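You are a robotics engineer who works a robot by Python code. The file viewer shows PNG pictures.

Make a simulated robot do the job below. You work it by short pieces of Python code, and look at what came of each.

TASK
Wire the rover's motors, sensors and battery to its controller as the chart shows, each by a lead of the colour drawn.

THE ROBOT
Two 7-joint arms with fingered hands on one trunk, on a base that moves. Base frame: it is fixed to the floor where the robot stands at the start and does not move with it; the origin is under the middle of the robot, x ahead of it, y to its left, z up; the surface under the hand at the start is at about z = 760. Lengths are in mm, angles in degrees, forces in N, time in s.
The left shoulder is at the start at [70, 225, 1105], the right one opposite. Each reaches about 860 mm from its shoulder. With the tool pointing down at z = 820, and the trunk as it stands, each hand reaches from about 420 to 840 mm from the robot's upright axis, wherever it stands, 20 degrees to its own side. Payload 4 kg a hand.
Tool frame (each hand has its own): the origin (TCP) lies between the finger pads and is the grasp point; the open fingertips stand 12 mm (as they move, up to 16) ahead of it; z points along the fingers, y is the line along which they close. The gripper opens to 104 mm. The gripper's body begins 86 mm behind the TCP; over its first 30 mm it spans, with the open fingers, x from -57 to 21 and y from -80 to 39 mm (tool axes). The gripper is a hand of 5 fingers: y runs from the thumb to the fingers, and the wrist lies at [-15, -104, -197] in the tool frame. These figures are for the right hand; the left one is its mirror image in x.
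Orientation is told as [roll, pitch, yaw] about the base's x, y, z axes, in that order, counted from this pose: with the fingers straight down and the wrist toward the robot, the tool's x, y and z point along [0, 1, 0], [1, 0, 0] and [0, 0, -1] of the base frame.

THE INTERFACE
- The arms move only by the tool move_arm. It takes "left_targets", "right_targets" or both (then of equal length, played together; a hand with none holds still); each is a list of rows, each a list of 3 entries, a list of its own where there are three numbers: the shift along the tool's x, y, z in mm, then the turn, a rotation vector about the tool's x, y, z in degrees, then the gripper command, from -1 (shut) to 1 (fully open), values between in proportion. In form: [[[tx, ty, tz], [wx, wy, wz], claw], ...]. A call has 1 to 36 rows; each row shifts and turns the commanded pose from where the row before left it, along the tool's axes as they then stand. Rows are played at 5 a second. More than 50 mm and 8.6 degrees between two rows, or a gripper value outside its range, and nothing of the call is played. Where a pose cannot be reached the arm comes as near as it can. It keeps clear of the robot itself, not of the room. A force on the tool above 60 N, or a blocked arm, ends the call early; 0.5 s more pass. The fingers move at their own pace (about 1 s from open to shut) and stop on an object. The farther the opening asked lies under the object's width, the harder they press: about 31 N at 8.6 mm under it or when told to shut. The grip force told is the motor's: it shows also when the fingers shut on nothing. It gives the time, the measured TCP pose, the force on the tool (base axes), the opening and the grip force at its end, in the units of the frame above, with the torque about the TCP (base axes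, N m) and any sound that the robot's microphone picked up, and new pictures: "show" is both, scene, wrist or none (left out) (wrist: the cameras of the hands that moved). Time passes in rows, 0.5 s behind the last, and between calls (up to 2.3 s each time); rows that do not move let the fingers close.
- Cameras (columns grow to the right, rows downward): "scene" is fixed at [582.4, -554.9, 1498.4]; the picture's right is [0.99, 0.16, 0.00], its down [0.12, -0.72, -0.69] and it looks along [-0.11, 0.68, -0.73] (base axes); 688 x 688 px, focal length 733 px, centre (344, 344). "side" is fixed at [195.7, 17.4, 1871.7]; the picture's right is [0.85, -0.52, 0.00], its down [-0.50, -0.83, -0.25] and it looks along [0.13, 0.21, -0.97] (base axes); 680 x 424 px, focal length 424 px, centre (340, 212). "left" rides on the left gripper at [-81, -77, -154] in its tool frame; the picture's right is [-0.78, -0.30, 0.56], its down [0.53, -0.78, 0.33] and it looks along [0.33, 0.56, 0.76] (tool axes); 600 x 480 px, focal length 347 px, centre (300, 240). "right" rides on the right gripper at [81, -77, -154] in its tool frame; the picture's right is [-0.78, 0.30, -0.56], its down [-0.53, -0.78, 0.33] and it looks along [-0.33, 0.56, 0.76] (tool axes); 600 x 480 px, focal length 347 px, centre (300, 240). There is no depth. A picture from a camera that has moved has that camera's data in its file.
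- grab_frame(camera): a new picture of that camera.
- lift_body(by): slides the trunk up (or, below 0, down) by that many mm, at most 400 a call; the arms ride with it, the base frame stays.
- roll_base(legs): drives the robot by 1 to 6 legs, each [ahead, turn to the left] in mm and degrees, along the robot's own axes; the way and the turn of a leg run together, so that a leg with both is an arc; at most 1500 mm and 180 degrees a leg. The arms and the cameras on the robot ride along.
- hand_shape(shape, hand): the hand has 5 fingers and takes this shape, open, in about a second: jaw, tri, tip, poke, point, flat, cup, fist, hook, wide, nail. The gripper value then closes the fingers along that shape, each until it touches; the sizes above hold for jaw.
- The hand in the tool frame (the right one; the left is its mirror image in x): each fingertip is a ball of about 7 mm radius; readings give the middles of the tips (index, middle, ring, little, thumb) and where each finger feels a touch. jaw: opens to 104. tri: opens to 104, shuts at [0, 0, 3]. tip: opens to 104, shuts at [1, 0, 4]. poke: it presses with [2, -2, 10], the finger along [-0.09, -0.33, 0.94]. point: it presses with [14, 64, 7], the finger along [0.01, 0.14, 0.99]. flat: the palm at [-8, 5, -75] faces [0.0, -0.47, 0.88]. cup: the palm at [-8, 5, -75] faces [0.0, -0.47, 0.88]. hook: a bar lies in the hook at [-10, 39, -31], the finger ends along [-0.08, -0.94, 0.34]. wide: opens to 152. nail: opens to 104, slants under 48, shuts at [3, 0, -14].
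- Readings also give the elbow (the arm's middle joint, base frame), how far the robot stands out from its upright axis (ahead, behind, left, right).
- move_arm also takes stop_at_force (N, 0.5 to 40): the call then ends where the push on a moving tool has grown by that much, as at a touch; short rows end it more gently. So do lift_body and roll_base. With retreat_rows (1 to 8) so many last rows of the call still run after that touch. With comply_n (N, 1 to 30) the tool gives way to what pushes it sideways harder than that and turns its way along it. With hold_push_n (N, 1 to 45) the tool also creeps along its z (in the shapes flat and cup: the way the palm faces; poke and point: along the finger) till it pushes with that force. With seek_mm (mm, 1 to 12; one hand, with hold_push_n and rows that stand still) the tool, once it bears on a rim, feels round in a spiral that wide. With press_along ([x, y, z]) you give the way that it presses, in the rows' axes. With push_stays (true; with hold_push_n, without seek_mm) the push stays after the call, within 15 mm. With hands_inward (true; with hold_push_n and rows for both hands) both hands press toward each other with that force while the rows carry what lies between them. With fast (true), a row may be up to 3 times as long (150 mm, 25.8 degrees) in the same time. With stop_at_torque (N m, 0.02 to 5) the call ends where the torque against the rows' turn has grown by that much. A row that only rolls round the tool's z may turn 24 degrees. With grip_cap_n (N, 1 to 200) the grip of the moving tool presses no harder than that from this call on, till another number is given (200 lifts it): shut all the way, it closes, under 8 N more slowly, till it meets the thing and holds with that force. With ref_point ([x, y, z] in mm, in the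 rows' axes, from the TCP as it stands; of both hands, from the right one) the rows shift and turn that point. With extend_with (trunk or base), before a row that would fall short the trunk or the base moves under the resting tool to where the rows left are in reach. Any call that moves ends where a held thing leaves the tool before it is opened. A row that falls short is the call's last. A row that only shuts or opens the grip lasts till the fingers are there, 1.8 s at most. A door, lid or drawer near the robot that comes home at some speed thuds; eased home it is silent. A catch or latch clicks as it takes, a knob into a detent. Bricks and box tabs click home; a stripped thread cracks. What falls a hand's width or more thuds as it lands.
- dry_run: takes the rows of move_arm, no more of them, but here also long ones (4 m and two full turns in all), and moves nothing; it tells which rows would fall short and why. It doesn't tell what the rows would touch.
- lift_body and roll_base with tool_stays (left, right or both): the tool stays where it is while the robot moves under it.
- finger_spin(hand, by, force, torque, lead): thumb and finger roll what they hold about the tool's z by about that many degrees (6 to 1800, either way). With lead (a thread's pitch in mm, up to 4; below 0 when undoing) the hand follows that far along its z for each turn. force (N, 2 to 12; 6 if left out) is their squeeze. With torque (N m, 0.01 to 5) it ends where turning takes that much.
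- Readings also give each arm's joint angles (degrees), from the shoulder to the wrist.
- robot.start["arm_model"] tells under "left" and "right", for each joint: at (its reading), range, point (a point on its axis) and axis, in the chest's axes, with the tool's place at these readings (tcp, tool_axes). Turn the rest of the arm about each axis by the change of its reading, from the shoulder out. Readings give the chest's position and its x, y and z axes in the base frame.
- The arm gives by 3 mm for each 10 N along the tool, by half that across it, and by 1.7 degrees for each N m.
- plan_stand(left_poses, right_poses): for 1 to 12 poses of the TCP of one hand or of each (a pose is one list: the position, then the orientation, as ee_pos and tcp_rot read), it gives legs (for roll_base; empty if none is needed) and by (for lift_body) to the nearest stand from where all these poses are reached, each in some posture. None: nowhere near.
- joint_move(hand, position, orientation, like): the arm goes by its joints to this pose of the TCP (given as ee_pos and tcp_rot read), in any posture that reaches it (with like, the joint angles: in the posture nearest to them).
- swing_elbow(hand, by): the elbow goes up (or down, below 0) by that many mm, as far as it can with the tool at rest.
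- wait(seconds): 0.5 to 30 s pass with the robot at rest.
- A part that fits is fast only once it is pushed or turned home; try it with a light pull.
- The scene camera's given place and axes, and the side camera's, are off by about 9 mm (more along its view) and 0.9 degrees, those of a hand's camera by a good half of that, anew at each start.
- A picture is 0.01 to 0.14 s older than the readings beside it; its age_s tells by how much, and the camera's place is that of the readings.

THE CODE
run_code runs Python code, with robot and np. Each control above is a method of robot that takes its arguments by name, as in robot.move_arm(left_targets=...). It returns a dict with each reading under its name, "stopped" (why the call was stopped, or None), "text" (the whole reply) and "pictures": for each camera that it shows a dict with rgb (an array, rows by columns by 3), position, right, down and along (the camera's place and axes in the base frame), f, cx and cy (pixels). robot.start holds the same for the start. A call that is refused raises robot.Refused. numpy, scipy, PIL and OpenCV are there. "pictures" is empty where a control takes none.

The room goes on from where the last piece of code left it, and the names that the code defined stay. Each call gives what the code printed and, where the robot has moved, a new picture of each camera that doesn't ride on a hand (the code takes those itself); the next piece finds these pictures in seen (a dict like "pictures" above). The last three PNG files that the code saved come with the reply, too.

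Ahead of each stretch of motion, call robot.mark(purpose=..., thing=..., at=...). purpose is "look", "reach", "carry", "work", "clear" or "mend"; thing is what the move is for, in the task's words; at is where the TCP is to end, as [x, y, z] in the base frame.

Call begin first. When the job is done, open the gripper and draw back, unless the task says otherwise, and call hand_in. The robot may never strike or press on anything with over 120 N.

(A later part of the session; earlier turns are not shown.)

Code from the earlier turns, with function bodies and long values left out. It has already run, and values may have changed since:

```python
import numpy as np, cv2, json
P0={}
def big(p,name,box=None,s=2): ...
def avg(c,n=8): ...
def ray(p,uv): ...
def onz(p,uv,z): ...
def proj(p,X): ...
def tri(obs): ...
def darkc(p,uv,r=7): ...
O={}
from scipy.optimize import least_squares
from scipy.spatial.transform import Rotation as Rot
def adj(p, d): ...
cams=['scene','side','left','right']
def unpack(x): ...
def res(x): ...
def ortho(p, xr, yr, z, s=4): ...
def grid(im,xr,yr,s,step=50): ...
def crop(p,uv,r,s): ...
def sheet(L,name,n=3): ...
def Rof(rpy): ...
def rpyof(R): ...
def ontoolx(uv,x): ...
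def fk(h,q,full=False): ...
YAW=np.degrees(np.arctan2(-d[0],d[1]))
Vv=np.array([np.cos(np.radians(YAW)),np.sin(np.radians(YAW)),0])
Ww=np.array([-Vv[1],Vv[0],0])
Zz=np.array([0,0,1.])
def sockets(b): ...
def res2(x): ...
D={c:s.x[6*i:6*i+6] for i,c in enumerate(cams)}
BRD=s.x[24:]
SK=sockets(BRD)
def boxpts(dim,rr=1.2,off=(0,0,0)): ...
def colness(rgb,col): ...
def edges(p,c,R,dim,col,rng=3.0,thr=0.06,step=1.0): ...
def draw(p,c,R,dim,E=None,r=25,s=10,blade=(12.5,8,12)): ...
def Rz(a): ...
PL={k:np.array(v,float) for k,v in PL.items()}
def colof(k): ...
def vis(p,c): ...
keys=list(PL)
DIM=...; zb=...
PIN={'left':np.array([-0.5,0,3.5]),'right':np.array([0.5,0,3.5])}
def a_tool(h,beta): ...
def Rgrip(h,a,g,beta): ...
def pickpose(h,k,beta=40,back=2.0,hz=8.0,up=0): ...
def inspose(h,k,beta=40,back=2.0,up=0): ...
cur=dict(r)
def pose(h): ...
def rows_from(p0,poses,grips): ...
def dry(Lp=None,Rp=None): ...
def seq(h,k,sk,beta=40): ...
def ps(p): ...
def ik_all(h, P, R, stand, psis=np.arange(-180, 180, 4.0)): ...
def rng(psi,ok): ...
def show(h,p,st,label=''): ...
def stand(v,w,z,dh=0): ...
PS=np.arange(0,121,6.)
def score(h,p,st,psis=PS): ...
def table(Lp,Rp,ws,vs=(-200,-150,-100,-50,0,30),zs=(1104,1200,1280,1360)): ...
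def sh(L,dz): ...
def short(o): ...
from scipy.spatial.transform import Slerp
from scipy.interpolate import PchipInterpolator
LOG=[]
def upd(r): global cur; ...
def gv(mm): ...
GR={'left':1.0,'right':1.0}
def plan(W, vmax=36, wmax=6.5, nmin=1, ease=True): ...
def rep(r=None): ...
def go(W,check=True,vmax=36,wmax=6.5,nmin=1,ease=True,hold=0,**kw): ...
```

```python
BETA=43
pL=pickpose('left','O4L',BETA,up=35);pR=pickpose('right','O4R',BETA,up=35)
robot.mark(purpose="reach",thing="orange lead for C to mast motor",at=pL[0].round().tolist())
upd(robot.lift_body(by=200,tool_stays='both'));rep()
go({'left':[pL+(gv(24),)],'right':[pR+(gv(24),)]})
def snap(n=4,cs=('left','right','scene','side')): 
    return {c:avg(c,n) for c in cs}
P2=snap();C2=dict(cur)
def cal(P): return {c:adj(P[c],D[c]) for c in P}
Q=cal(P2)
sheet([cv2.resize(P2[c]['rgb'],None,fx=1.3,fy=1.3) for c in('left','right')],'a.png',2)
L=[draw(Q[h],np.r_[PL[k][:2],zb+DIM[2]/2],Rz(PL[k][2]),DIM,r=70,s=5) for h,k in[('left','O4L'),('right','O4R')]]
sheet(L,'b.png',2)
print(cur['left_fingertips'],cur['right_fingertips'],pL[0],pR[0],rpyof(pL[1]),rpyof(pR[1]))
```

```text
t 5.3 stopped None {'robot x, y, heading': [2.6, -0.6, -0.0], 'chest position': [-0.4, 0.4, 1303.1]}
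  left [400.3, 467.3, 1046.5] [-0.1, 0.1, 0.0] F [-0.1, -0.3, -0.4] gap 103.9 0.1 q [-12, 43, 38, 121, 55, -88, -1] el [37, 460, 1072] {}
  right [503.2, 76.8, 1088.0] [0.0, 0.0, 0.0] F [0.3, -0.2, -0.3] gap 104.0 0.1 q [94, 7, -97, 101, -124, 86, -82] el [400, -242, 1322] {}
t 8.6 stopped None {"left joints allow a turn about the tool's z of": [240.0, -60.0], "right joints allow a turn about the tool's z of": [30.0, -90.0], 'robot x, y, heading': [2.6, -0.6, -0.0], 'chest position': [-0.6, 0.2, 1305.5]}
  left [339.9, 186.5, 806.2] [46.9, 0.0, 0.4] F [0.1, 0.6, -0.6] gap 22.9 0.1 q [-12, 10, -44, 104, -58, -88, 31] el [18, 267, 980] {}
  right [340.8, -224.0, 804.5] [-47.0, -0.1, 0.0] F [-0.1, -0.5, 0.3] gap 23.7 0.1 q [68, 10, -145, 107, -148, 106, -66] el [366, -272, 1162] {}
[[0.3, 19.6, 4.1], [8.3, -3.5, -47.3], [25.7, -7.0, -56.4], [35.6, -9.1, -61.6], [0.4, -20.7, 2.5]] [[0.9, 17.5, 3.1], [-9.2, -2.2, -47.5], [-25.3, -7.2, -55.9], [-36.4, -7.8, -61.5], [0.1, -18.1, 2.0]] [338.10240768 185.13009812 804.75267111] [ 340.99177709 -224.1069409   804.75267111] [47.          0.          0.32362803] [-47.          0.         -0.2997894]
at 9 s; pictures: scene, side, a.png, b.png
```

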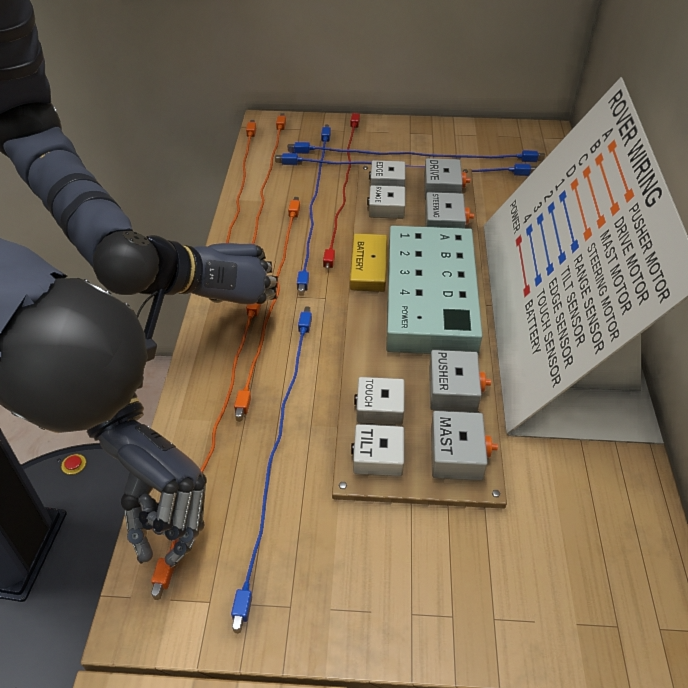

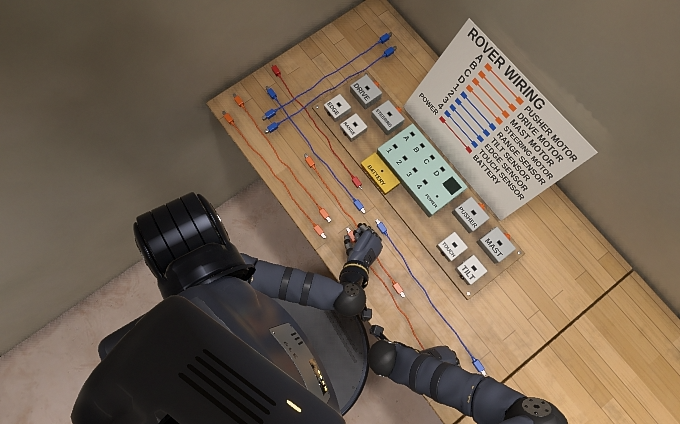

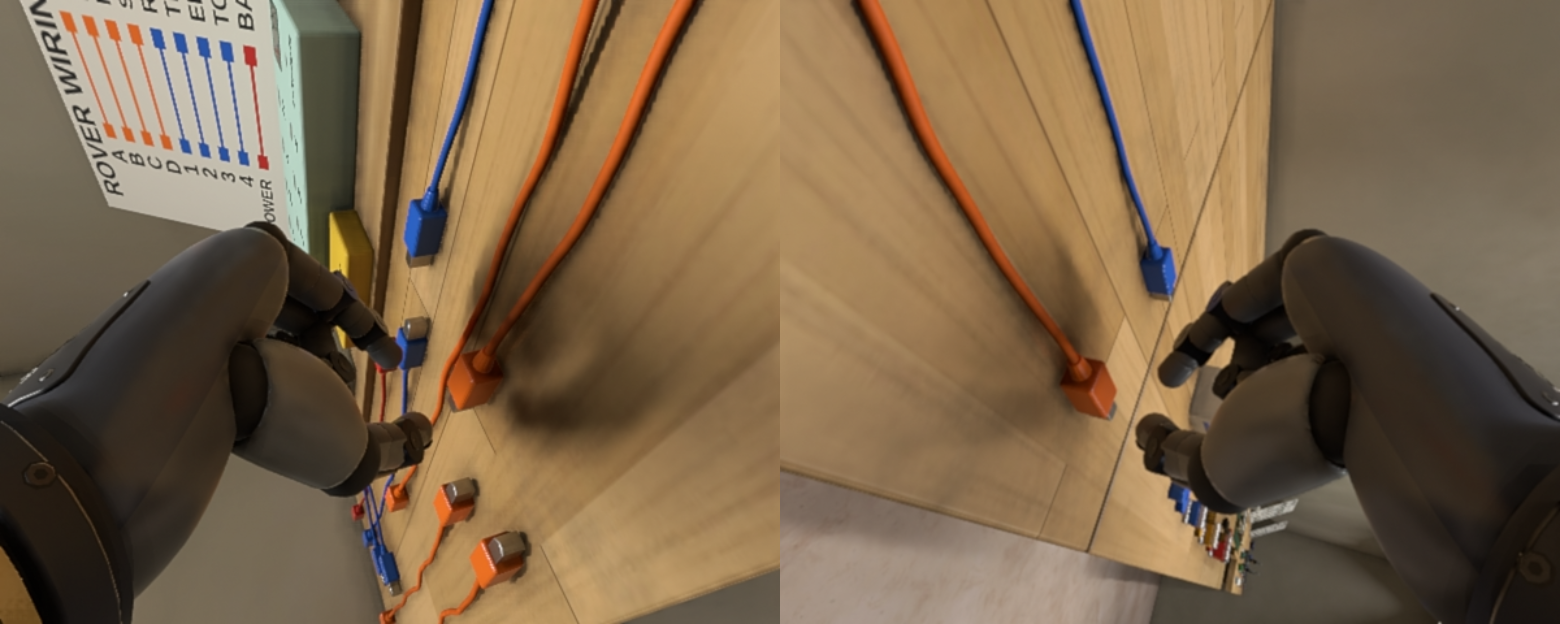

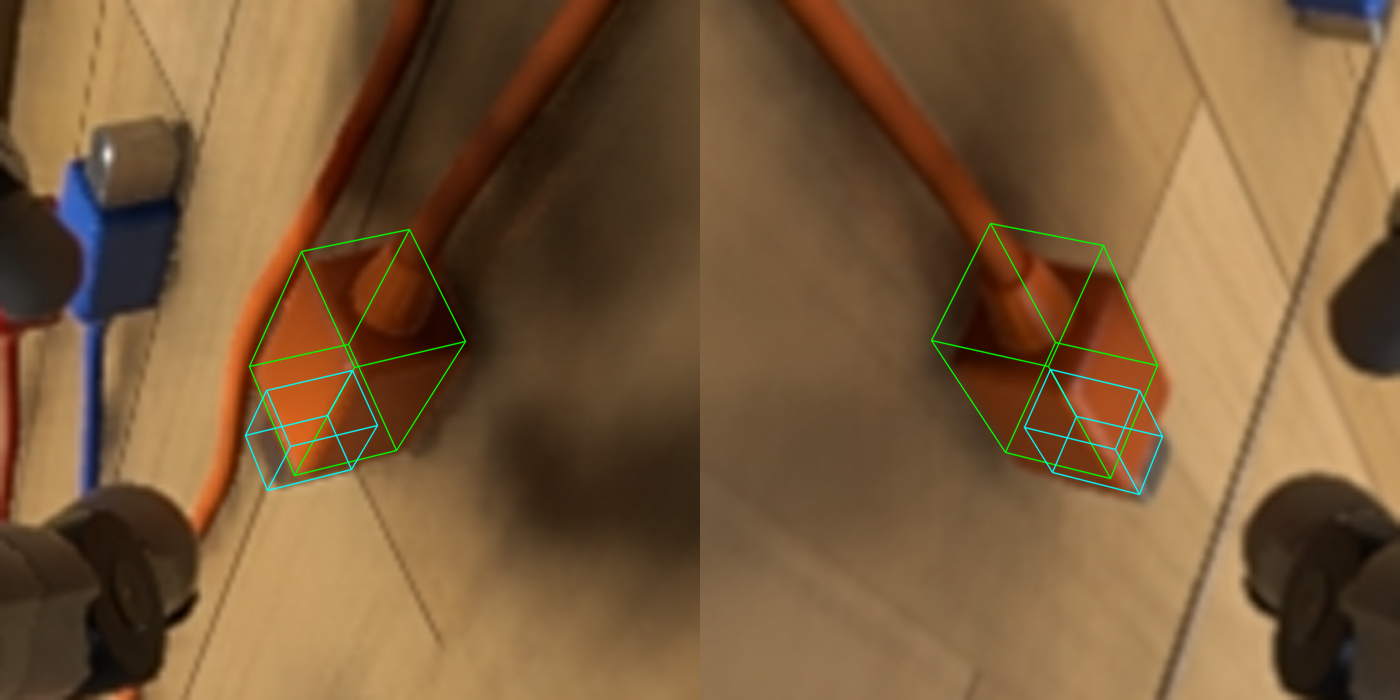

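```python
SOBS=[(c,P0[c],dict(O[c])) for c in cams]   # socket observations
EOBS=[]  # plug edge observations: (cam,pic,key,m,u,n)
def plugc(k): return np.r_[PL[k][:2],zb+DIM[2]/2]
def collect(c,p,ks,rng=2.0):
    out=[];q=adj(p,D[c])
    for k in ks:
        if vis(q,plugc(k)):
            E=edges(q,plugc(k),Rz(PL[k][2]),DIM,colof(k),rng=rng)
            if len(E)>5: out.append((c,p,k,np.array([e[0] for e in E]),np.array([e[1] for e in E]),np.array([e[2] for e in E])))
    return out
TOBS=[] # (hand,pic,point in base,uv,sigma)
def BA(verbose=True):
    global D,BRD,SK,zb,PL
    pics=[]
    for o in SOBS+EOBS:
        if o[0] in('left','right') and not any(o[1] is q for q in pics): pics.append(o[1])
    pid={id(p):i for i,p in enumerate(pics)}
    ks=[k for k in keys if any(e[2]==k for e in EOBS)];n1=29+3*len(ks)
    def f(x):
        Dd={c:x[6*i:6*i+6] for i,c in enumerate(cams)};X=sockets(x[24:28]);r=[];cache={}
        def cam(c,p):
            if id(p) not in cache:
                q=adj(p,Dd[c])
                if id(p) in pid: q=adj(q,x[n1+6*pid[id(p)]:n1+6*pid[id(p)]+6])
                cache[id(p)]=q
            return cache[id(p)]
        for c,p,ob in SOBS:
            r.append((proj(cam(c,p),np.array([X[k] for k in ob]))-np.array(list(ob.values()))).ravel()/0.12)
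        for c,p,k,m,u,n in EOBS:
            pl=x[29+3*ks.index(k):32+3*ks.index(k)]
            r.append(((proj(cam(c,p),np.r_[pl[:2],x[28]+DIM[2]/2]+(m*DIM)@Rz(pl[2]).T)-u)*n).sum(1)/0.8)
        for c,p,X_,uv,sg in TOBS: r.append((proj(adj(p,Dd[c]),X_)-uv)/sg)
        for c in cams: r.append(Dd[c]/np.array([5,5,8,.55,.55,.55])/(1 if c in('scene','side') else 0.55))
        r.append((x[n1:].reshape(-1,6)/np.array([.35,.35,.35,.06,.06,.06])).ravel())
        r.append((x[29:n1]-x0[29:n1])*0.02)
        return np.concatenate(r)
    x0=np.r_[np.concatenate([D[c] for c in cams]),BRD,zb,np.concatenate([PL[k] for k in ks]),np.zeros(6*len(pics))]
    s=least_squares(f,x0,loss='soft_l1',f_scale=1.0,x_scale='jac',max_nfev=25);x=s.x
    D={c:x[6*i:6*i+6] for i,c in enumerate(cams)};BRD=x[24:28];SK=sockets(BRD);zb=x[28]
    for i,k in enumerate(ks):PL[k]=x[29+3*i:32+3*i]
    sd=np.sqrt(np.diag(np.linalg.pinv(s.jac.T@s.jac)))
    if verbose:
        for i,c in enumerate(cams): print(c,D[c].round(2),sd[6*i:6*i+6].round(2))
        print('board',BRD.round(2),sd[24:28].round(2),'table',zb.round(2),'med',np.median(np.abs(s.fun)).round(2))
        print(x[n1:].reshape(-1,6).round(2))
base=[]
for c in cams: base+=collect(c,P0[c],keys,1.5)
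base+=collect('scene',P2['scene'],['RL','B2L','B3N','B4N'],1.5)+collect('side',P2['side'],['RL','O2L','O1L'],1.5)
for it,rg in enumerate((6,3,2)):
    EOBS=base+collect('left',P2['left'],['O4L','B1L','O1R','O2R','B2R'],rg)+collect('right',P2['right'],['O4R','B1R'],rg)
    BA(it==2)
Q=cal(P2)
def tips(h,c=None):
    c=c or cur; return np.array(c[h+'_ee_pos'])+np.array(c[h+'_fingertips'])@Rof(c[h+'_tcp_rot']).T
L=[]
for h,k in[('left','O4L'),('right','O4R')]:
    im=draw(Q[h],plugc(k),Rz(PL[k][2]),DIM,r=100,s=4);q=proj(Q[h],plugc(k));o=np.array([int(q[0])-100,int(q[1])-100])
    for t in tips(h)[[0,4]]:
        cv2.circle(im,tuple(((proj(Q[h],t)-o)*4).round().astype(int).tolist()),int(4*7*Q[h]['f']/((t-Q[h]['position'])@Q[h]['along'])),(255,255,0),1)
    L.append(im);print(k,PL[k].round(1))
sheet(L,'b.png',2)
```

```text
scene [-2.68 -2.27  2.83  0.1   0.6   0.29] [2.51 0.97 0.92 0.03 0.08 0.08]
side [-5.27 -5.6   1.9   0.1   0.26  0.32] [3.1  2.85 1.11 0.12 0.13 0.1 ]
left [-1.79 -0.24 -5.07 -0.06 -0.16  0.05] [1.08 1.82 1.57 0.11 0.09 0.11]
right [-1.24 -2.42  0.83 -0.17  0.28  0.39] [1.13 1.97 1.43 0.15 0.1  0.11]
board [621.63 336.7  810.49   5.13] [2.41 0.74 0.79 0.1 ] table 760.48 med 0.3
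[[ 0.07  0.04 -0.39  0.    0.03  0.09]
 [ 0.16  0.33 -0.06 -0.08  0.01 -0.01]
 [-0.09 -0.04  0.33 -0.01 -0.04 -0.08]
 [-0.19 -0.42  0.07  0.06 -0.    0.03]]
O4L [338.6 190.4  89.9]
O4R [ 339.7 -225.9  -89. ]
at 9 s; pictures: b.png
```

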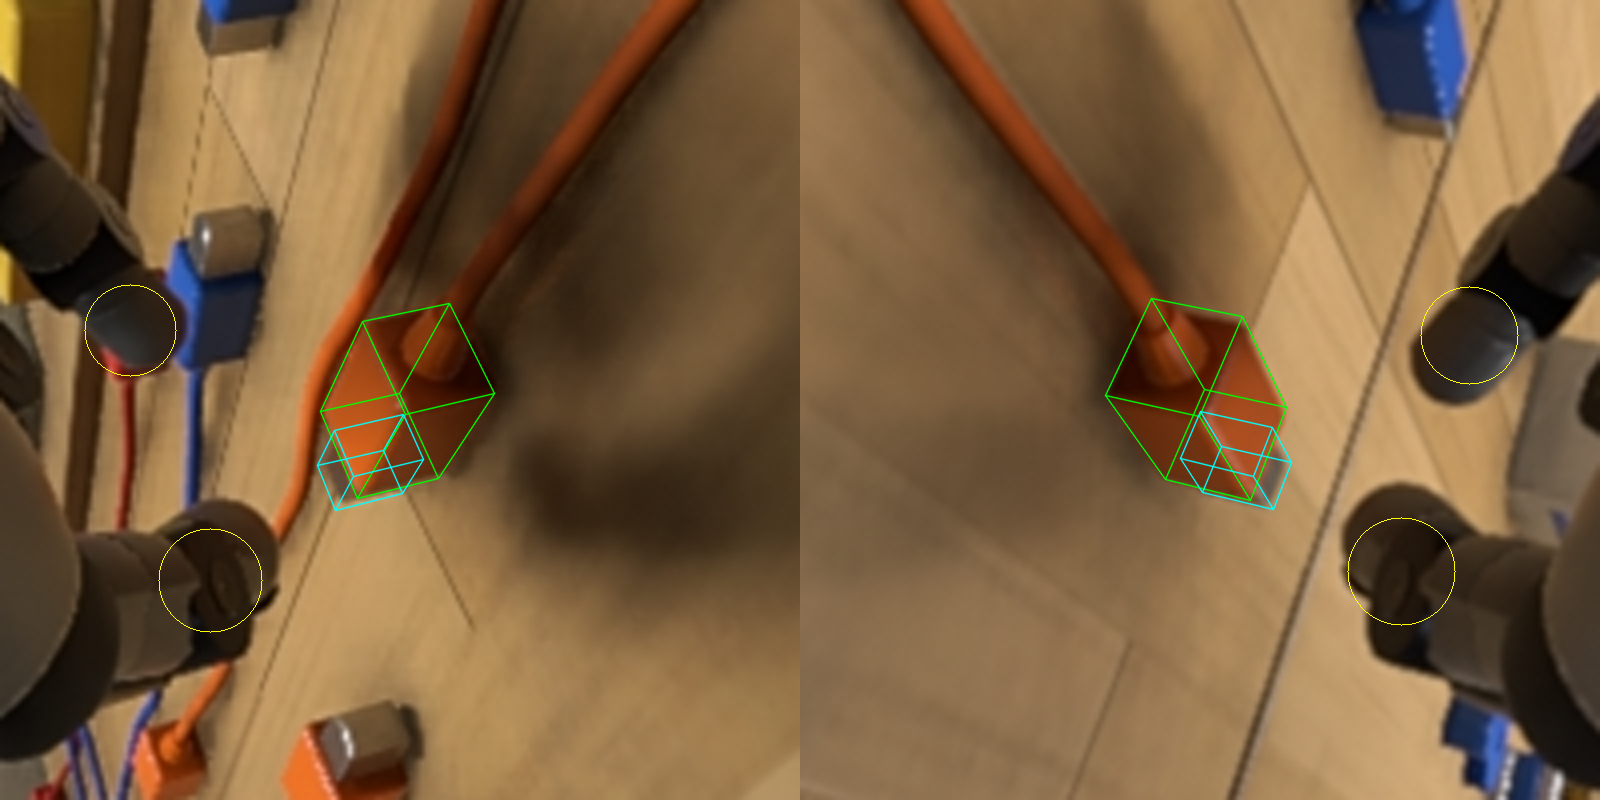

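```python
o=robot.grab_frame(camera='scene');print(o['text'])
upd(robot.wait(seconds=0.5));rep();print(cur['left_fingertips'],cur['right_fingertips'])
P2b=snap(4);Q=cal(P2b)
def tipsview(q,h,r=45,s=10):
    T_=tips(h);c=T_[[0,4]].mean(0);u=proj(q,c);im=crop(q,u,r,s).copy();o=np.array([int(u[0])-r,int(u[1])-r])
    im=np.clip(255*(im/255.)**0.6,0,255).astype(np.uint8)
    for t in T_:
        cv2.circle(im,tuple(((proj(q,t)-o)*s).round().astype(int).tolist()),int(s*7*q['f']/((t-q['position'])@q['along'])),(255,255,0),1)
    return im
sheet([tipsview(Q['left'],'left',50,7),tipsview(Q['right'],'right',50,7),tipsview(Q['scene'],'right',50,7)],'b.png',2)
```

```text
taken
t 9.1 stopped None {'robot x, y, heading': [2.6, -0.6, -0.0], 'chest position': [-0.7, -0.0, 1305.5]}
  left [339.8, 186.6, 806.3] [46.9, 0.1, 0.4] F [0.1, -0.1, -0.2] gap 22.6 0.0 q [-12, 10, -44, 104, -58, -88, 31] el [18, 267, 980] {'left_mean force': [0.16, -0.29, -0.13]}
  right [340.8, -224.1, 804.7] [-47.0, -0.1, -0.1] F [0.8, -0.2, 0.7] gap 22.5 0.0 q [68, 10, -145, 107, -148, 106, -66] el [366, -273, 1164] {'right_mean force': [0.07, 0.27, -0.08]}
[[0.3, 19.6, 4.1], [8.4, -4.4, -46.9], [25.7, -7.0, -56.4], [35.6, -9.1, -61.6], [0.4, -20.7, 2.5]] [[0.8, 18.6, 4.3], [-8.8, -4.4, -46.9], [-25.3, -7.2, -55.9], [-36.5, -9.8, -62.1], [0.6, -19.4, 2.6]]
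at 9 s; pictures: scene, side, b.png
```

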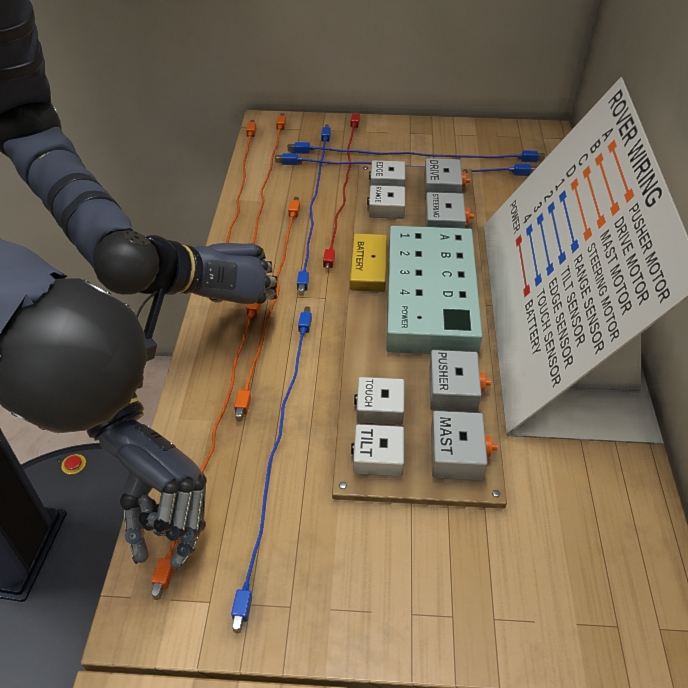

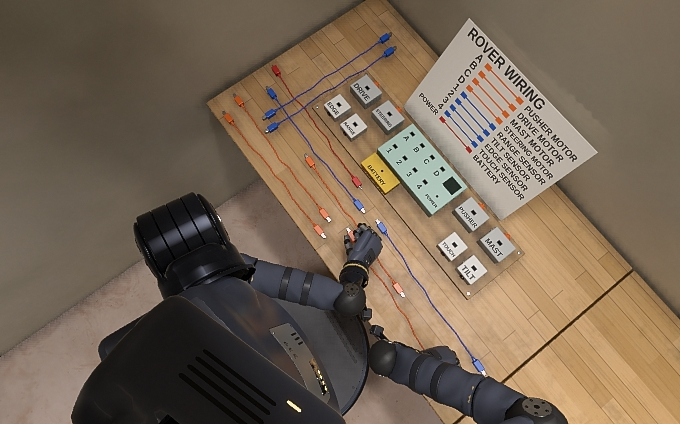

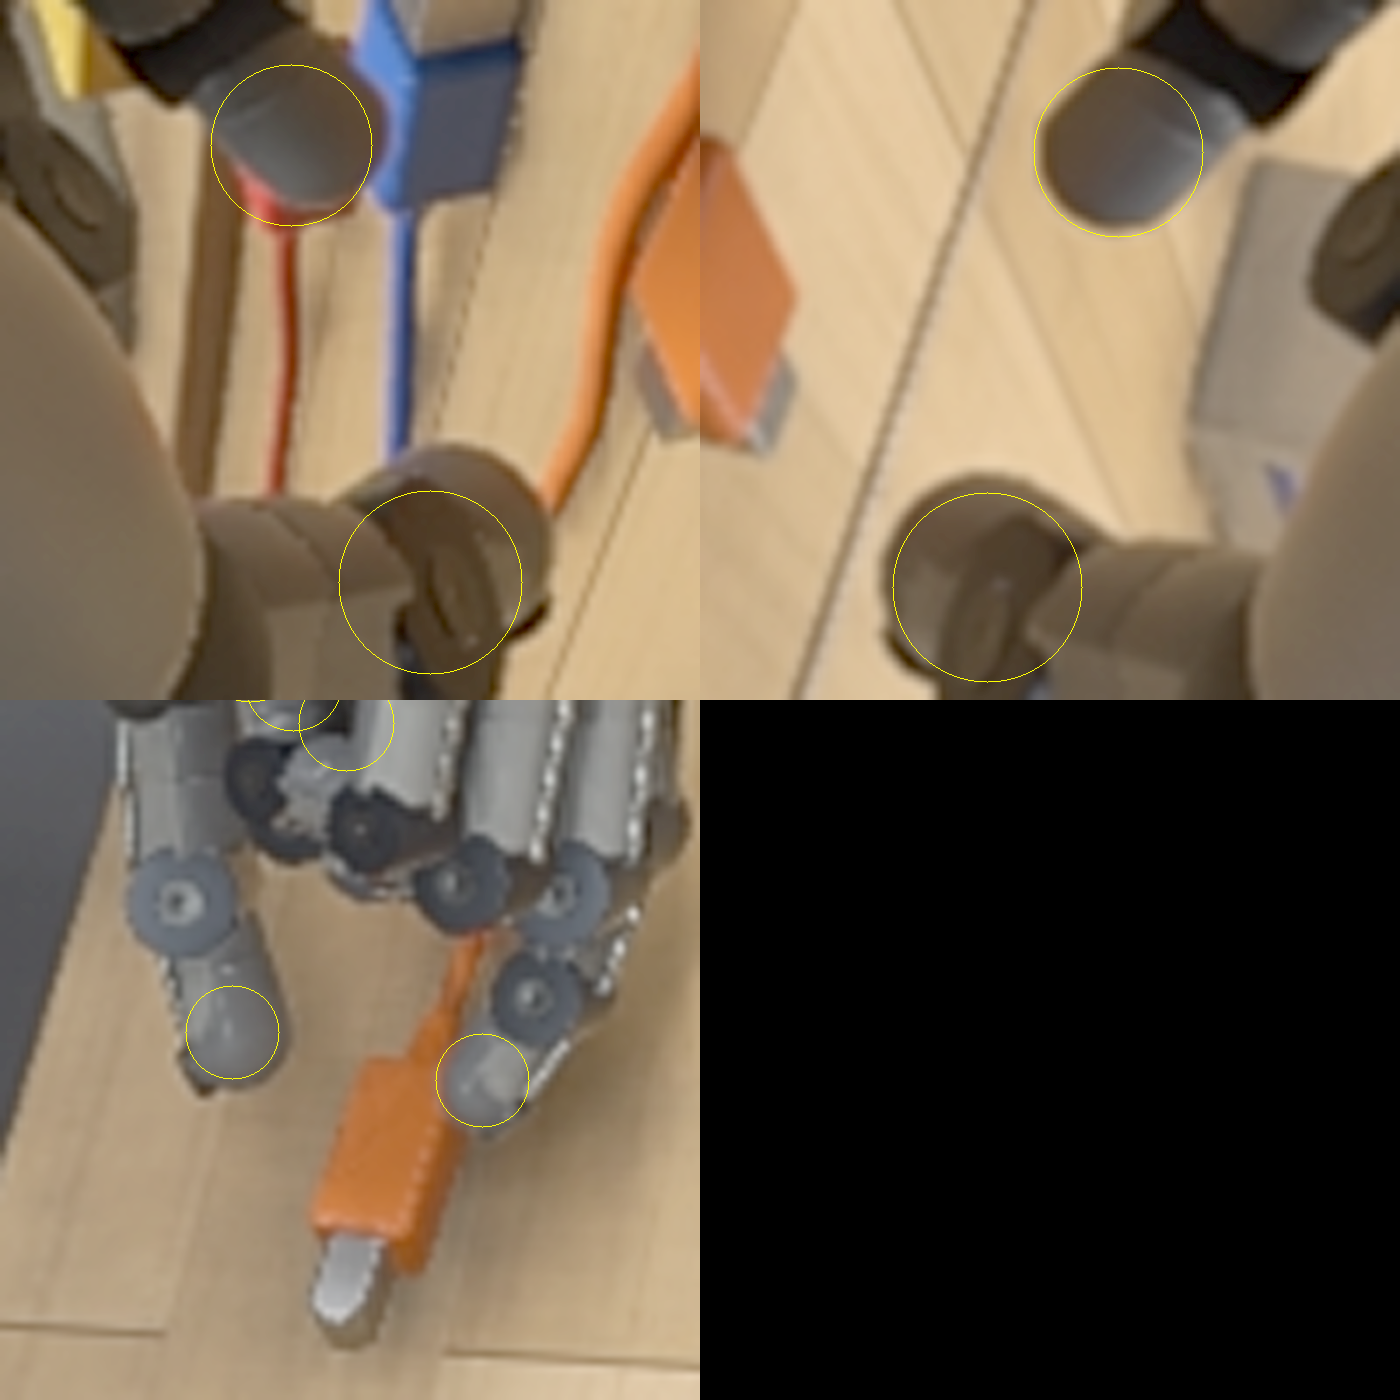

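```python
for h,uvs in[('left',[(306,126),(447,549)]),('right',[(422,148),(284,576)])]:
    T_=tips(h)[[0,4]];u=proj(Q[h],T_.mean(0));o=np.array([int(u[0])-50,int(u[1])-50])
    for t,uv in zip(T_,uvs): TOBS.append((h,P2b[h],t,o+np.array(uv)/7,0.8))
BA();ZT=760.2
for k in('O4L','O4R'):print(k,PL[k].round(1))
pL=pickpose('left','O4L',BETA,hz=8.3);pR=pickpose('right','O4R',BETA,hz=8.3)
print(pL[0],pR[0])
robot.mark(purpose="reach",thing="orange lead for C to mast motor",at=pL[0].round().tolist())
go({'left':[pL],'right':[pR]},vmax=8,stop_at_force=5)
P3=snap(3);Q=cal(P3)
def handview(q,h,X=None,r=70,s=5,gam=0.7):
    X=pose(h)[0]+pose(h)[1]@PIN[h] if X is None else X
    return np.clip(255*(crop(q,proj(q,X),r,s)/255.)**gam,0,255).astype(np.uint8)
sheet([handview(Q['left'],'left'),handview(Q['right'],'right'),handview(Q['scene'],'left',r=35,s=10),handview(Q['scene'],'right',r=35,s=10)],'b.png',2)
```

```text
scene [-3.65 -3.85  2.82  0.1   0.59  0.28] [1.22 0.74 0.68 0.03 0.07 0.07]
side [-7.02 -5.83  0.97  0.1   0.27  0.3 ] [2.66 2.63 0.85 0.12 0.13 0.08]
left [-2.81  1.39 -6.09 -0.06 -0.16  0.06] [0.49 0.54 0.93 0.11 0.09 0.09]
right [-1.07 -2.12 -0.81 -0.16  0.25  0.38] [0.5  0.57 0.58 0.14 0.09 0.09]
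board [620.26 337.65 811.52   5.15] [0.61 0.51 0.48 0.08] table 761.48 med 0.3
[[ 0.15 -0.16 -0.57  0.02  0.04  0.06]
 [-0.05  0.29 -0.07 -0.08 -0.01 -0.01]
 [ 0.13  0.01  0.85 -0.01 -0.01 -0.08]
 [ 0.1  -0.23  0.06  0.04  0.03  0.03]]
O4L [337.2 191.3  89.9]
O4R [ 338.4 -225.   -89. ]
[337.23147601 187.03555875 771.25267111] [ 338.37025547 -220.78167706  771.25267111]
t 11.1 stopped None {"left joints allow a turn about the tool's z of": [240.0, -60.0], "right joints allow a turn about the tool's z of": [40.0, -90.0], 'robot x, y, heading': [2.6, -0.6, -0.0], 'chest position': [-0.8, -0.2, 1305.4]}
  left [336.0, 186.8, 771.1] [47.0, -0.1, 0.0] F [-0.2, -0.1, 1.6] gap 22.6 0.1 q [-12, 10, -44, 97, -59, -85, 36] el [18, 268, 985] {}
  right [336.9, -220.6, 772.0] [-47.1, 0.0, 0.8] F [-0.1, 0.0, -0.4] gap 22.5 0.1 q [62, 11, -144, 100, -152, 104, -69] el [350, -272, 1136] {}
at 11 s; pictures: scene, side, b.png
```

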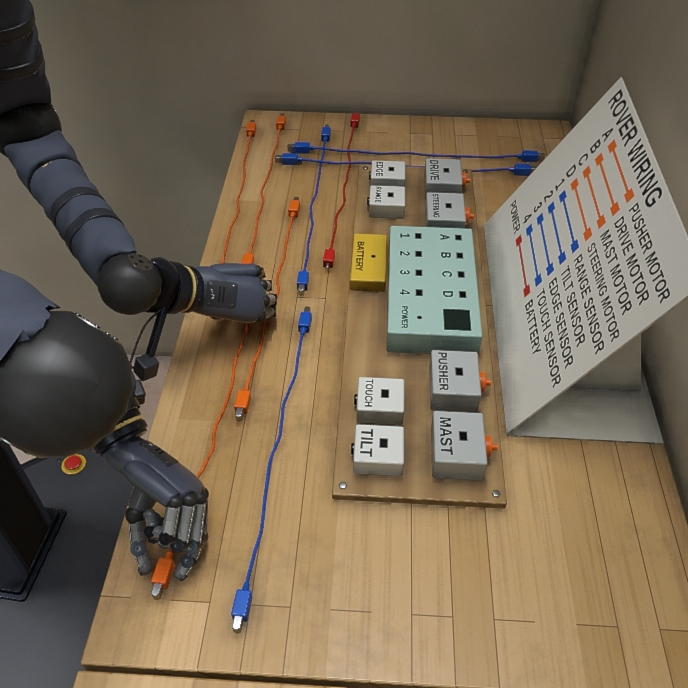

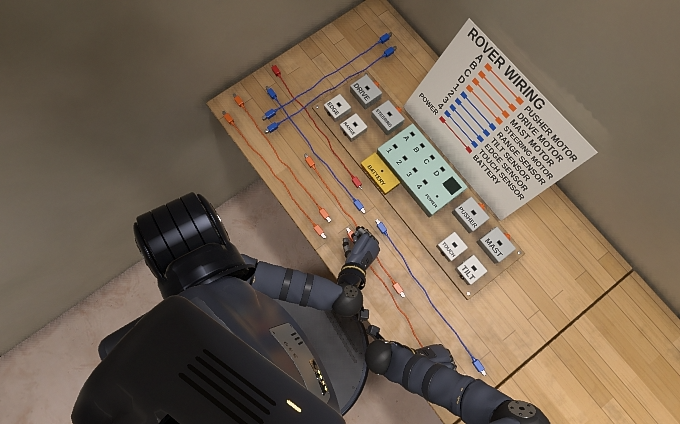

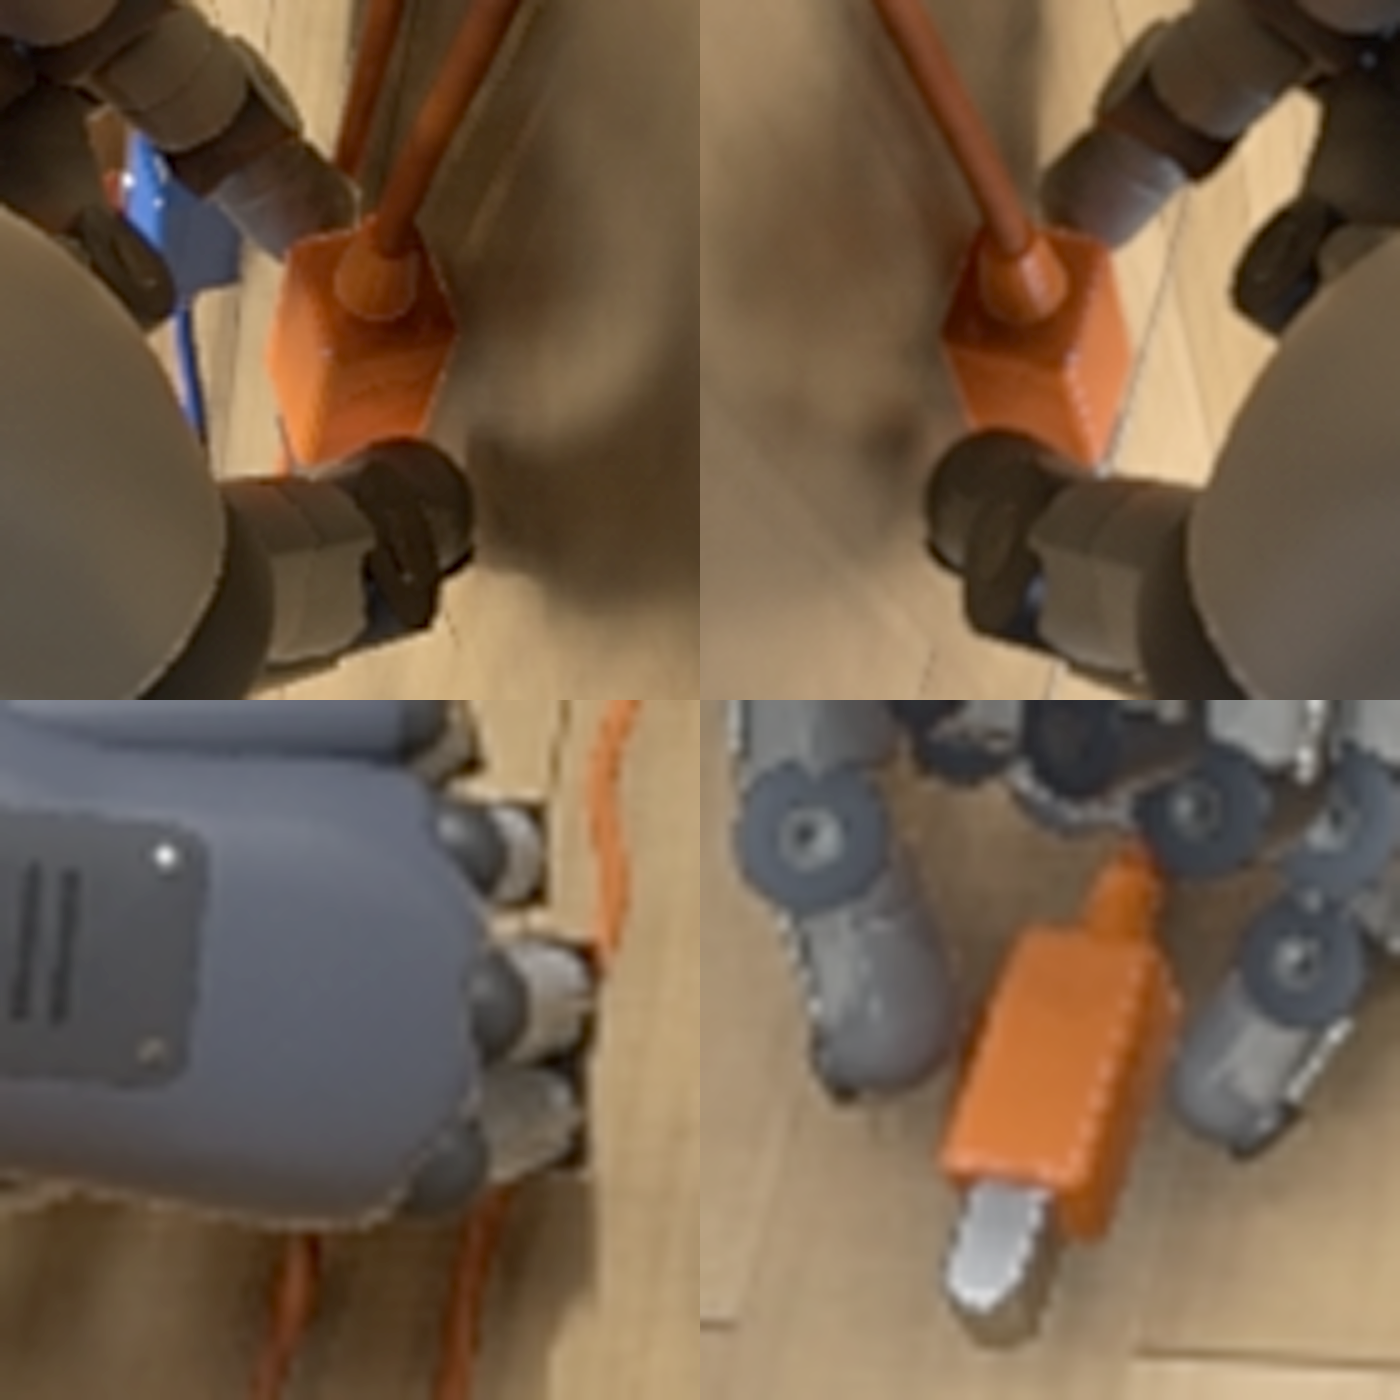

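```python
def grip(hs,g,n=1,**kw):
    r=upd(robot.move_arm(**{h+'_targets':[[[0,0,0],[0,0,0],g]]*n for h in hs},**kw))
    for h in hs:GR[h]=g
    rep(r);return r
grip(['left','right'],-1.0)
print(cur['left_fingertips'],cur['right_fingertips'])
P4=snap(3);Q=cal(P4);C4=dict(cur)
sheet([handview(Q['left'],'left'),handview(Q['right'],'right'),handview(Q['scene'],'left',r=35,s=10),handview(Q['scene'],'right',r=35,s=10)],'b.png',2)
```

```text
t 12.4 stopped None {"left joints allow a turn about the tool's z of": [240.0, -60.0], "right joints allow a turn about the tool's z of": [40.0, -90.0], 'robot x, y, heading': [2.6, -0.6, -0.0], 'chest position': [-0.1, -0.9, 1305.7]}
  left [336.1, 186.6, 771.0] [47.1, -0.1, -0.2] F [0.9, 0.5, 2.5] gap 7.9 30.7 q [-12, 10, -44, 97, -59, -85, 36] el [17, 268, 981] {'left_mean force': [0.55, 0.28, 2.71], 'left_touch': [[-1.1, 7.3, 4.6], None, None, None, [2.8, -9.2, 3.0]]}
  right [336.8, -221.0, 771.9] [-47.1, 0.0, 0.7] F [0.3, 0.6, 0.0] gap 10.0 31.1 q [62, 11, -144, 100, -152, 104, -69] el [350, -272, 1136] {'right_mean force': [-0.08, -0.07, 0.2], 'right_touch': [[0.7, 6.9, 2.6], None, None, None, [0.0, -8.5, 1.6]]}
[[-0.4, 9.9, 3.5], [8.1, -3.1, -53.4], [24.7, -6.8, -61.2], [35.3, -8.2, -66.8], [2.8, -13.9, 2.6]] [[1.1, 11.3, 4.1], [-9.9, -3.3, -52.9], [-23.8, -8.4, -60.7], [-36.3, -7.9, -66.8], [-1.4, -13.0, 1.6]]
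at 12 s; pictures: scene, side, b.png
```

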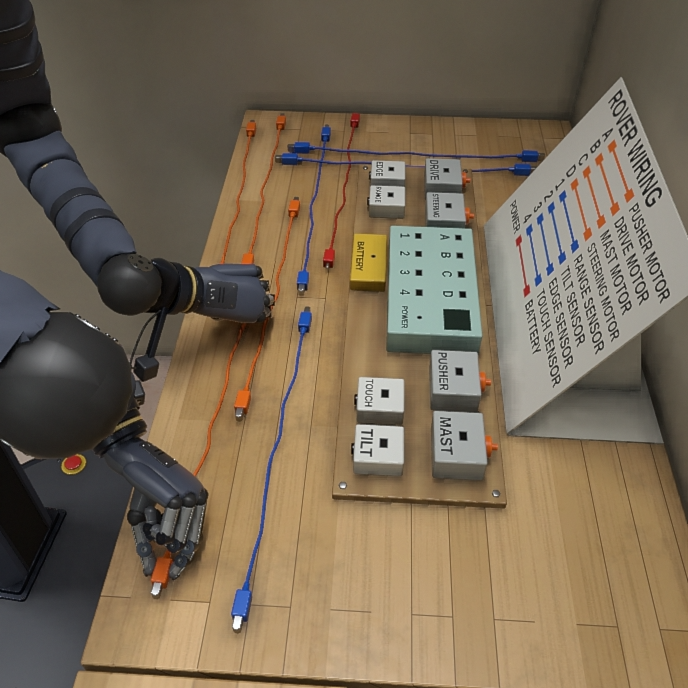

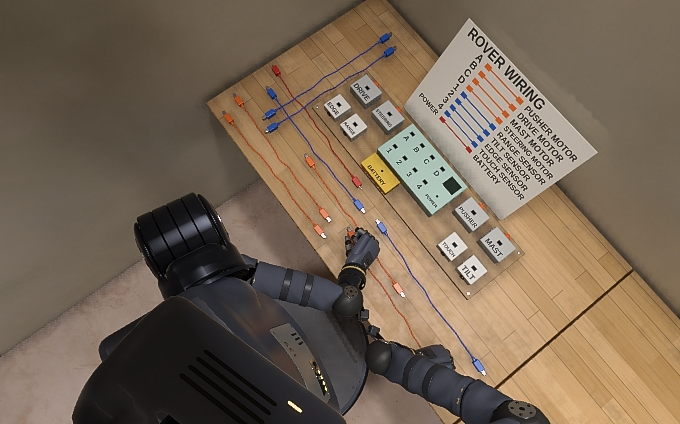

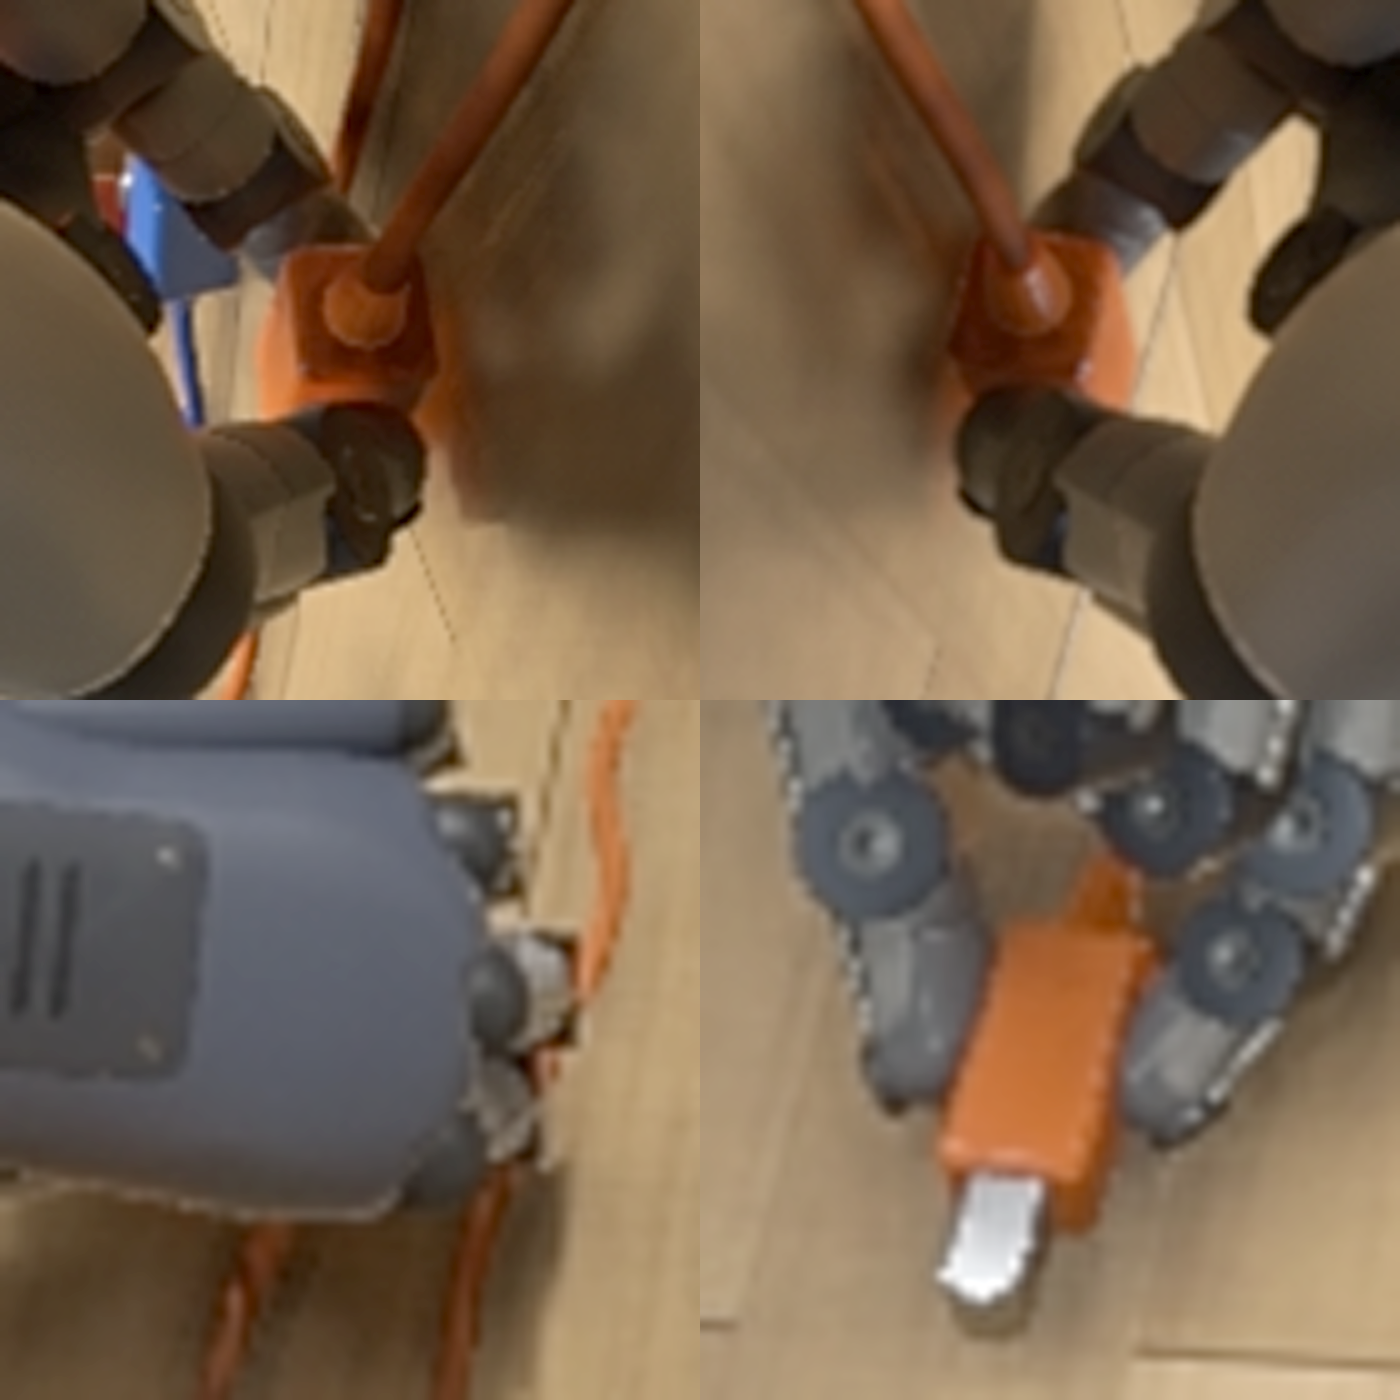

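```python
def lerp(p,q,t,tr=None):
    tr=t if tr is None else tr
    return p[0]+t*(q[0]-p[0]),Slerp([0,1],Rot.from_matrix([p[1],q[1]]))(tr).as_matrix()
Vv=Rz(BRD[3])[:,0];Ww=Rz(BRD[3])[:,1];YAW=BRD[3]
def carry(h,tgt,zmid=None):
    p=pose(h);a=lerp(p,tgt,0.06,0.1);a=(np.r_[a[0][:2],p[0][2]+45],a[1])
    b=lerp(p,tgt,0.45,0.6);b=(np.r_[b[0][:2],zmid or tgt[0][2]],b[1])
    return [a,b,tgt]
tL=inspose('left','C',BETA,up=75);tR=inspose('right','MAST',BETA,up=79)
robot.mark(purpose="carry",thing="orange lead for C to mast motor",at=tL[0].round().tolist())
go({'left':carry('left',tL),'right':carry('right',tR)},vmax=28,wmax=6)
P5=snap(4);Q=cal(P5)
sheet([cv2.resize(P5[c]['rgb'],None,fx=1.3,fy=1.3) for c in('left','right')],'a.png',2)
sheet([handview(Q['left'],'left'),handview(Q['right'],'right'),handview(Q['scene'],'left',r=35,s=10),handview(Q['scene'],'right',r=35,s=10)],'b.png',2)
```

```text
t 16.5 stopped None {"left joints allow a turn about the tool's z of": [60.0, -120.0], "right joints allow a turn about the tool's z of": [100.0, -50.0], 'robot x, y, heading': [2.6, -0.6, -0.0], 'chest position': [-0.1, 1.0, 1305.7]}
  left [628.0, 256.9, 906.6] [-42.9, -0.3, 5.2] F [1.5, 0.5, 0.2] gap 10.4 14.1 q [22, 19, 4, 72, 59, -60, 1] el [204, 335, 1025] {'left_touch': [[-3.3, 6.7, 3.8], None, None, None, [-0.9, -8.5, 2.7]]}
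  right [645.4, -29.5, 904.9] [43.0, 0.2, 5.2] F [0.2, 0.5, 0.9] gap 9.7 30.9 q [77, 24, -120, 67, -136, -3, -75] el [366, -345, 1224] {'right_touch': [[0.9, 6.6, 4.5], None, None, None, [0.2, -8.5, 2.0]]}
at 17 s; pictures: scene, side, a.png, b.png
```

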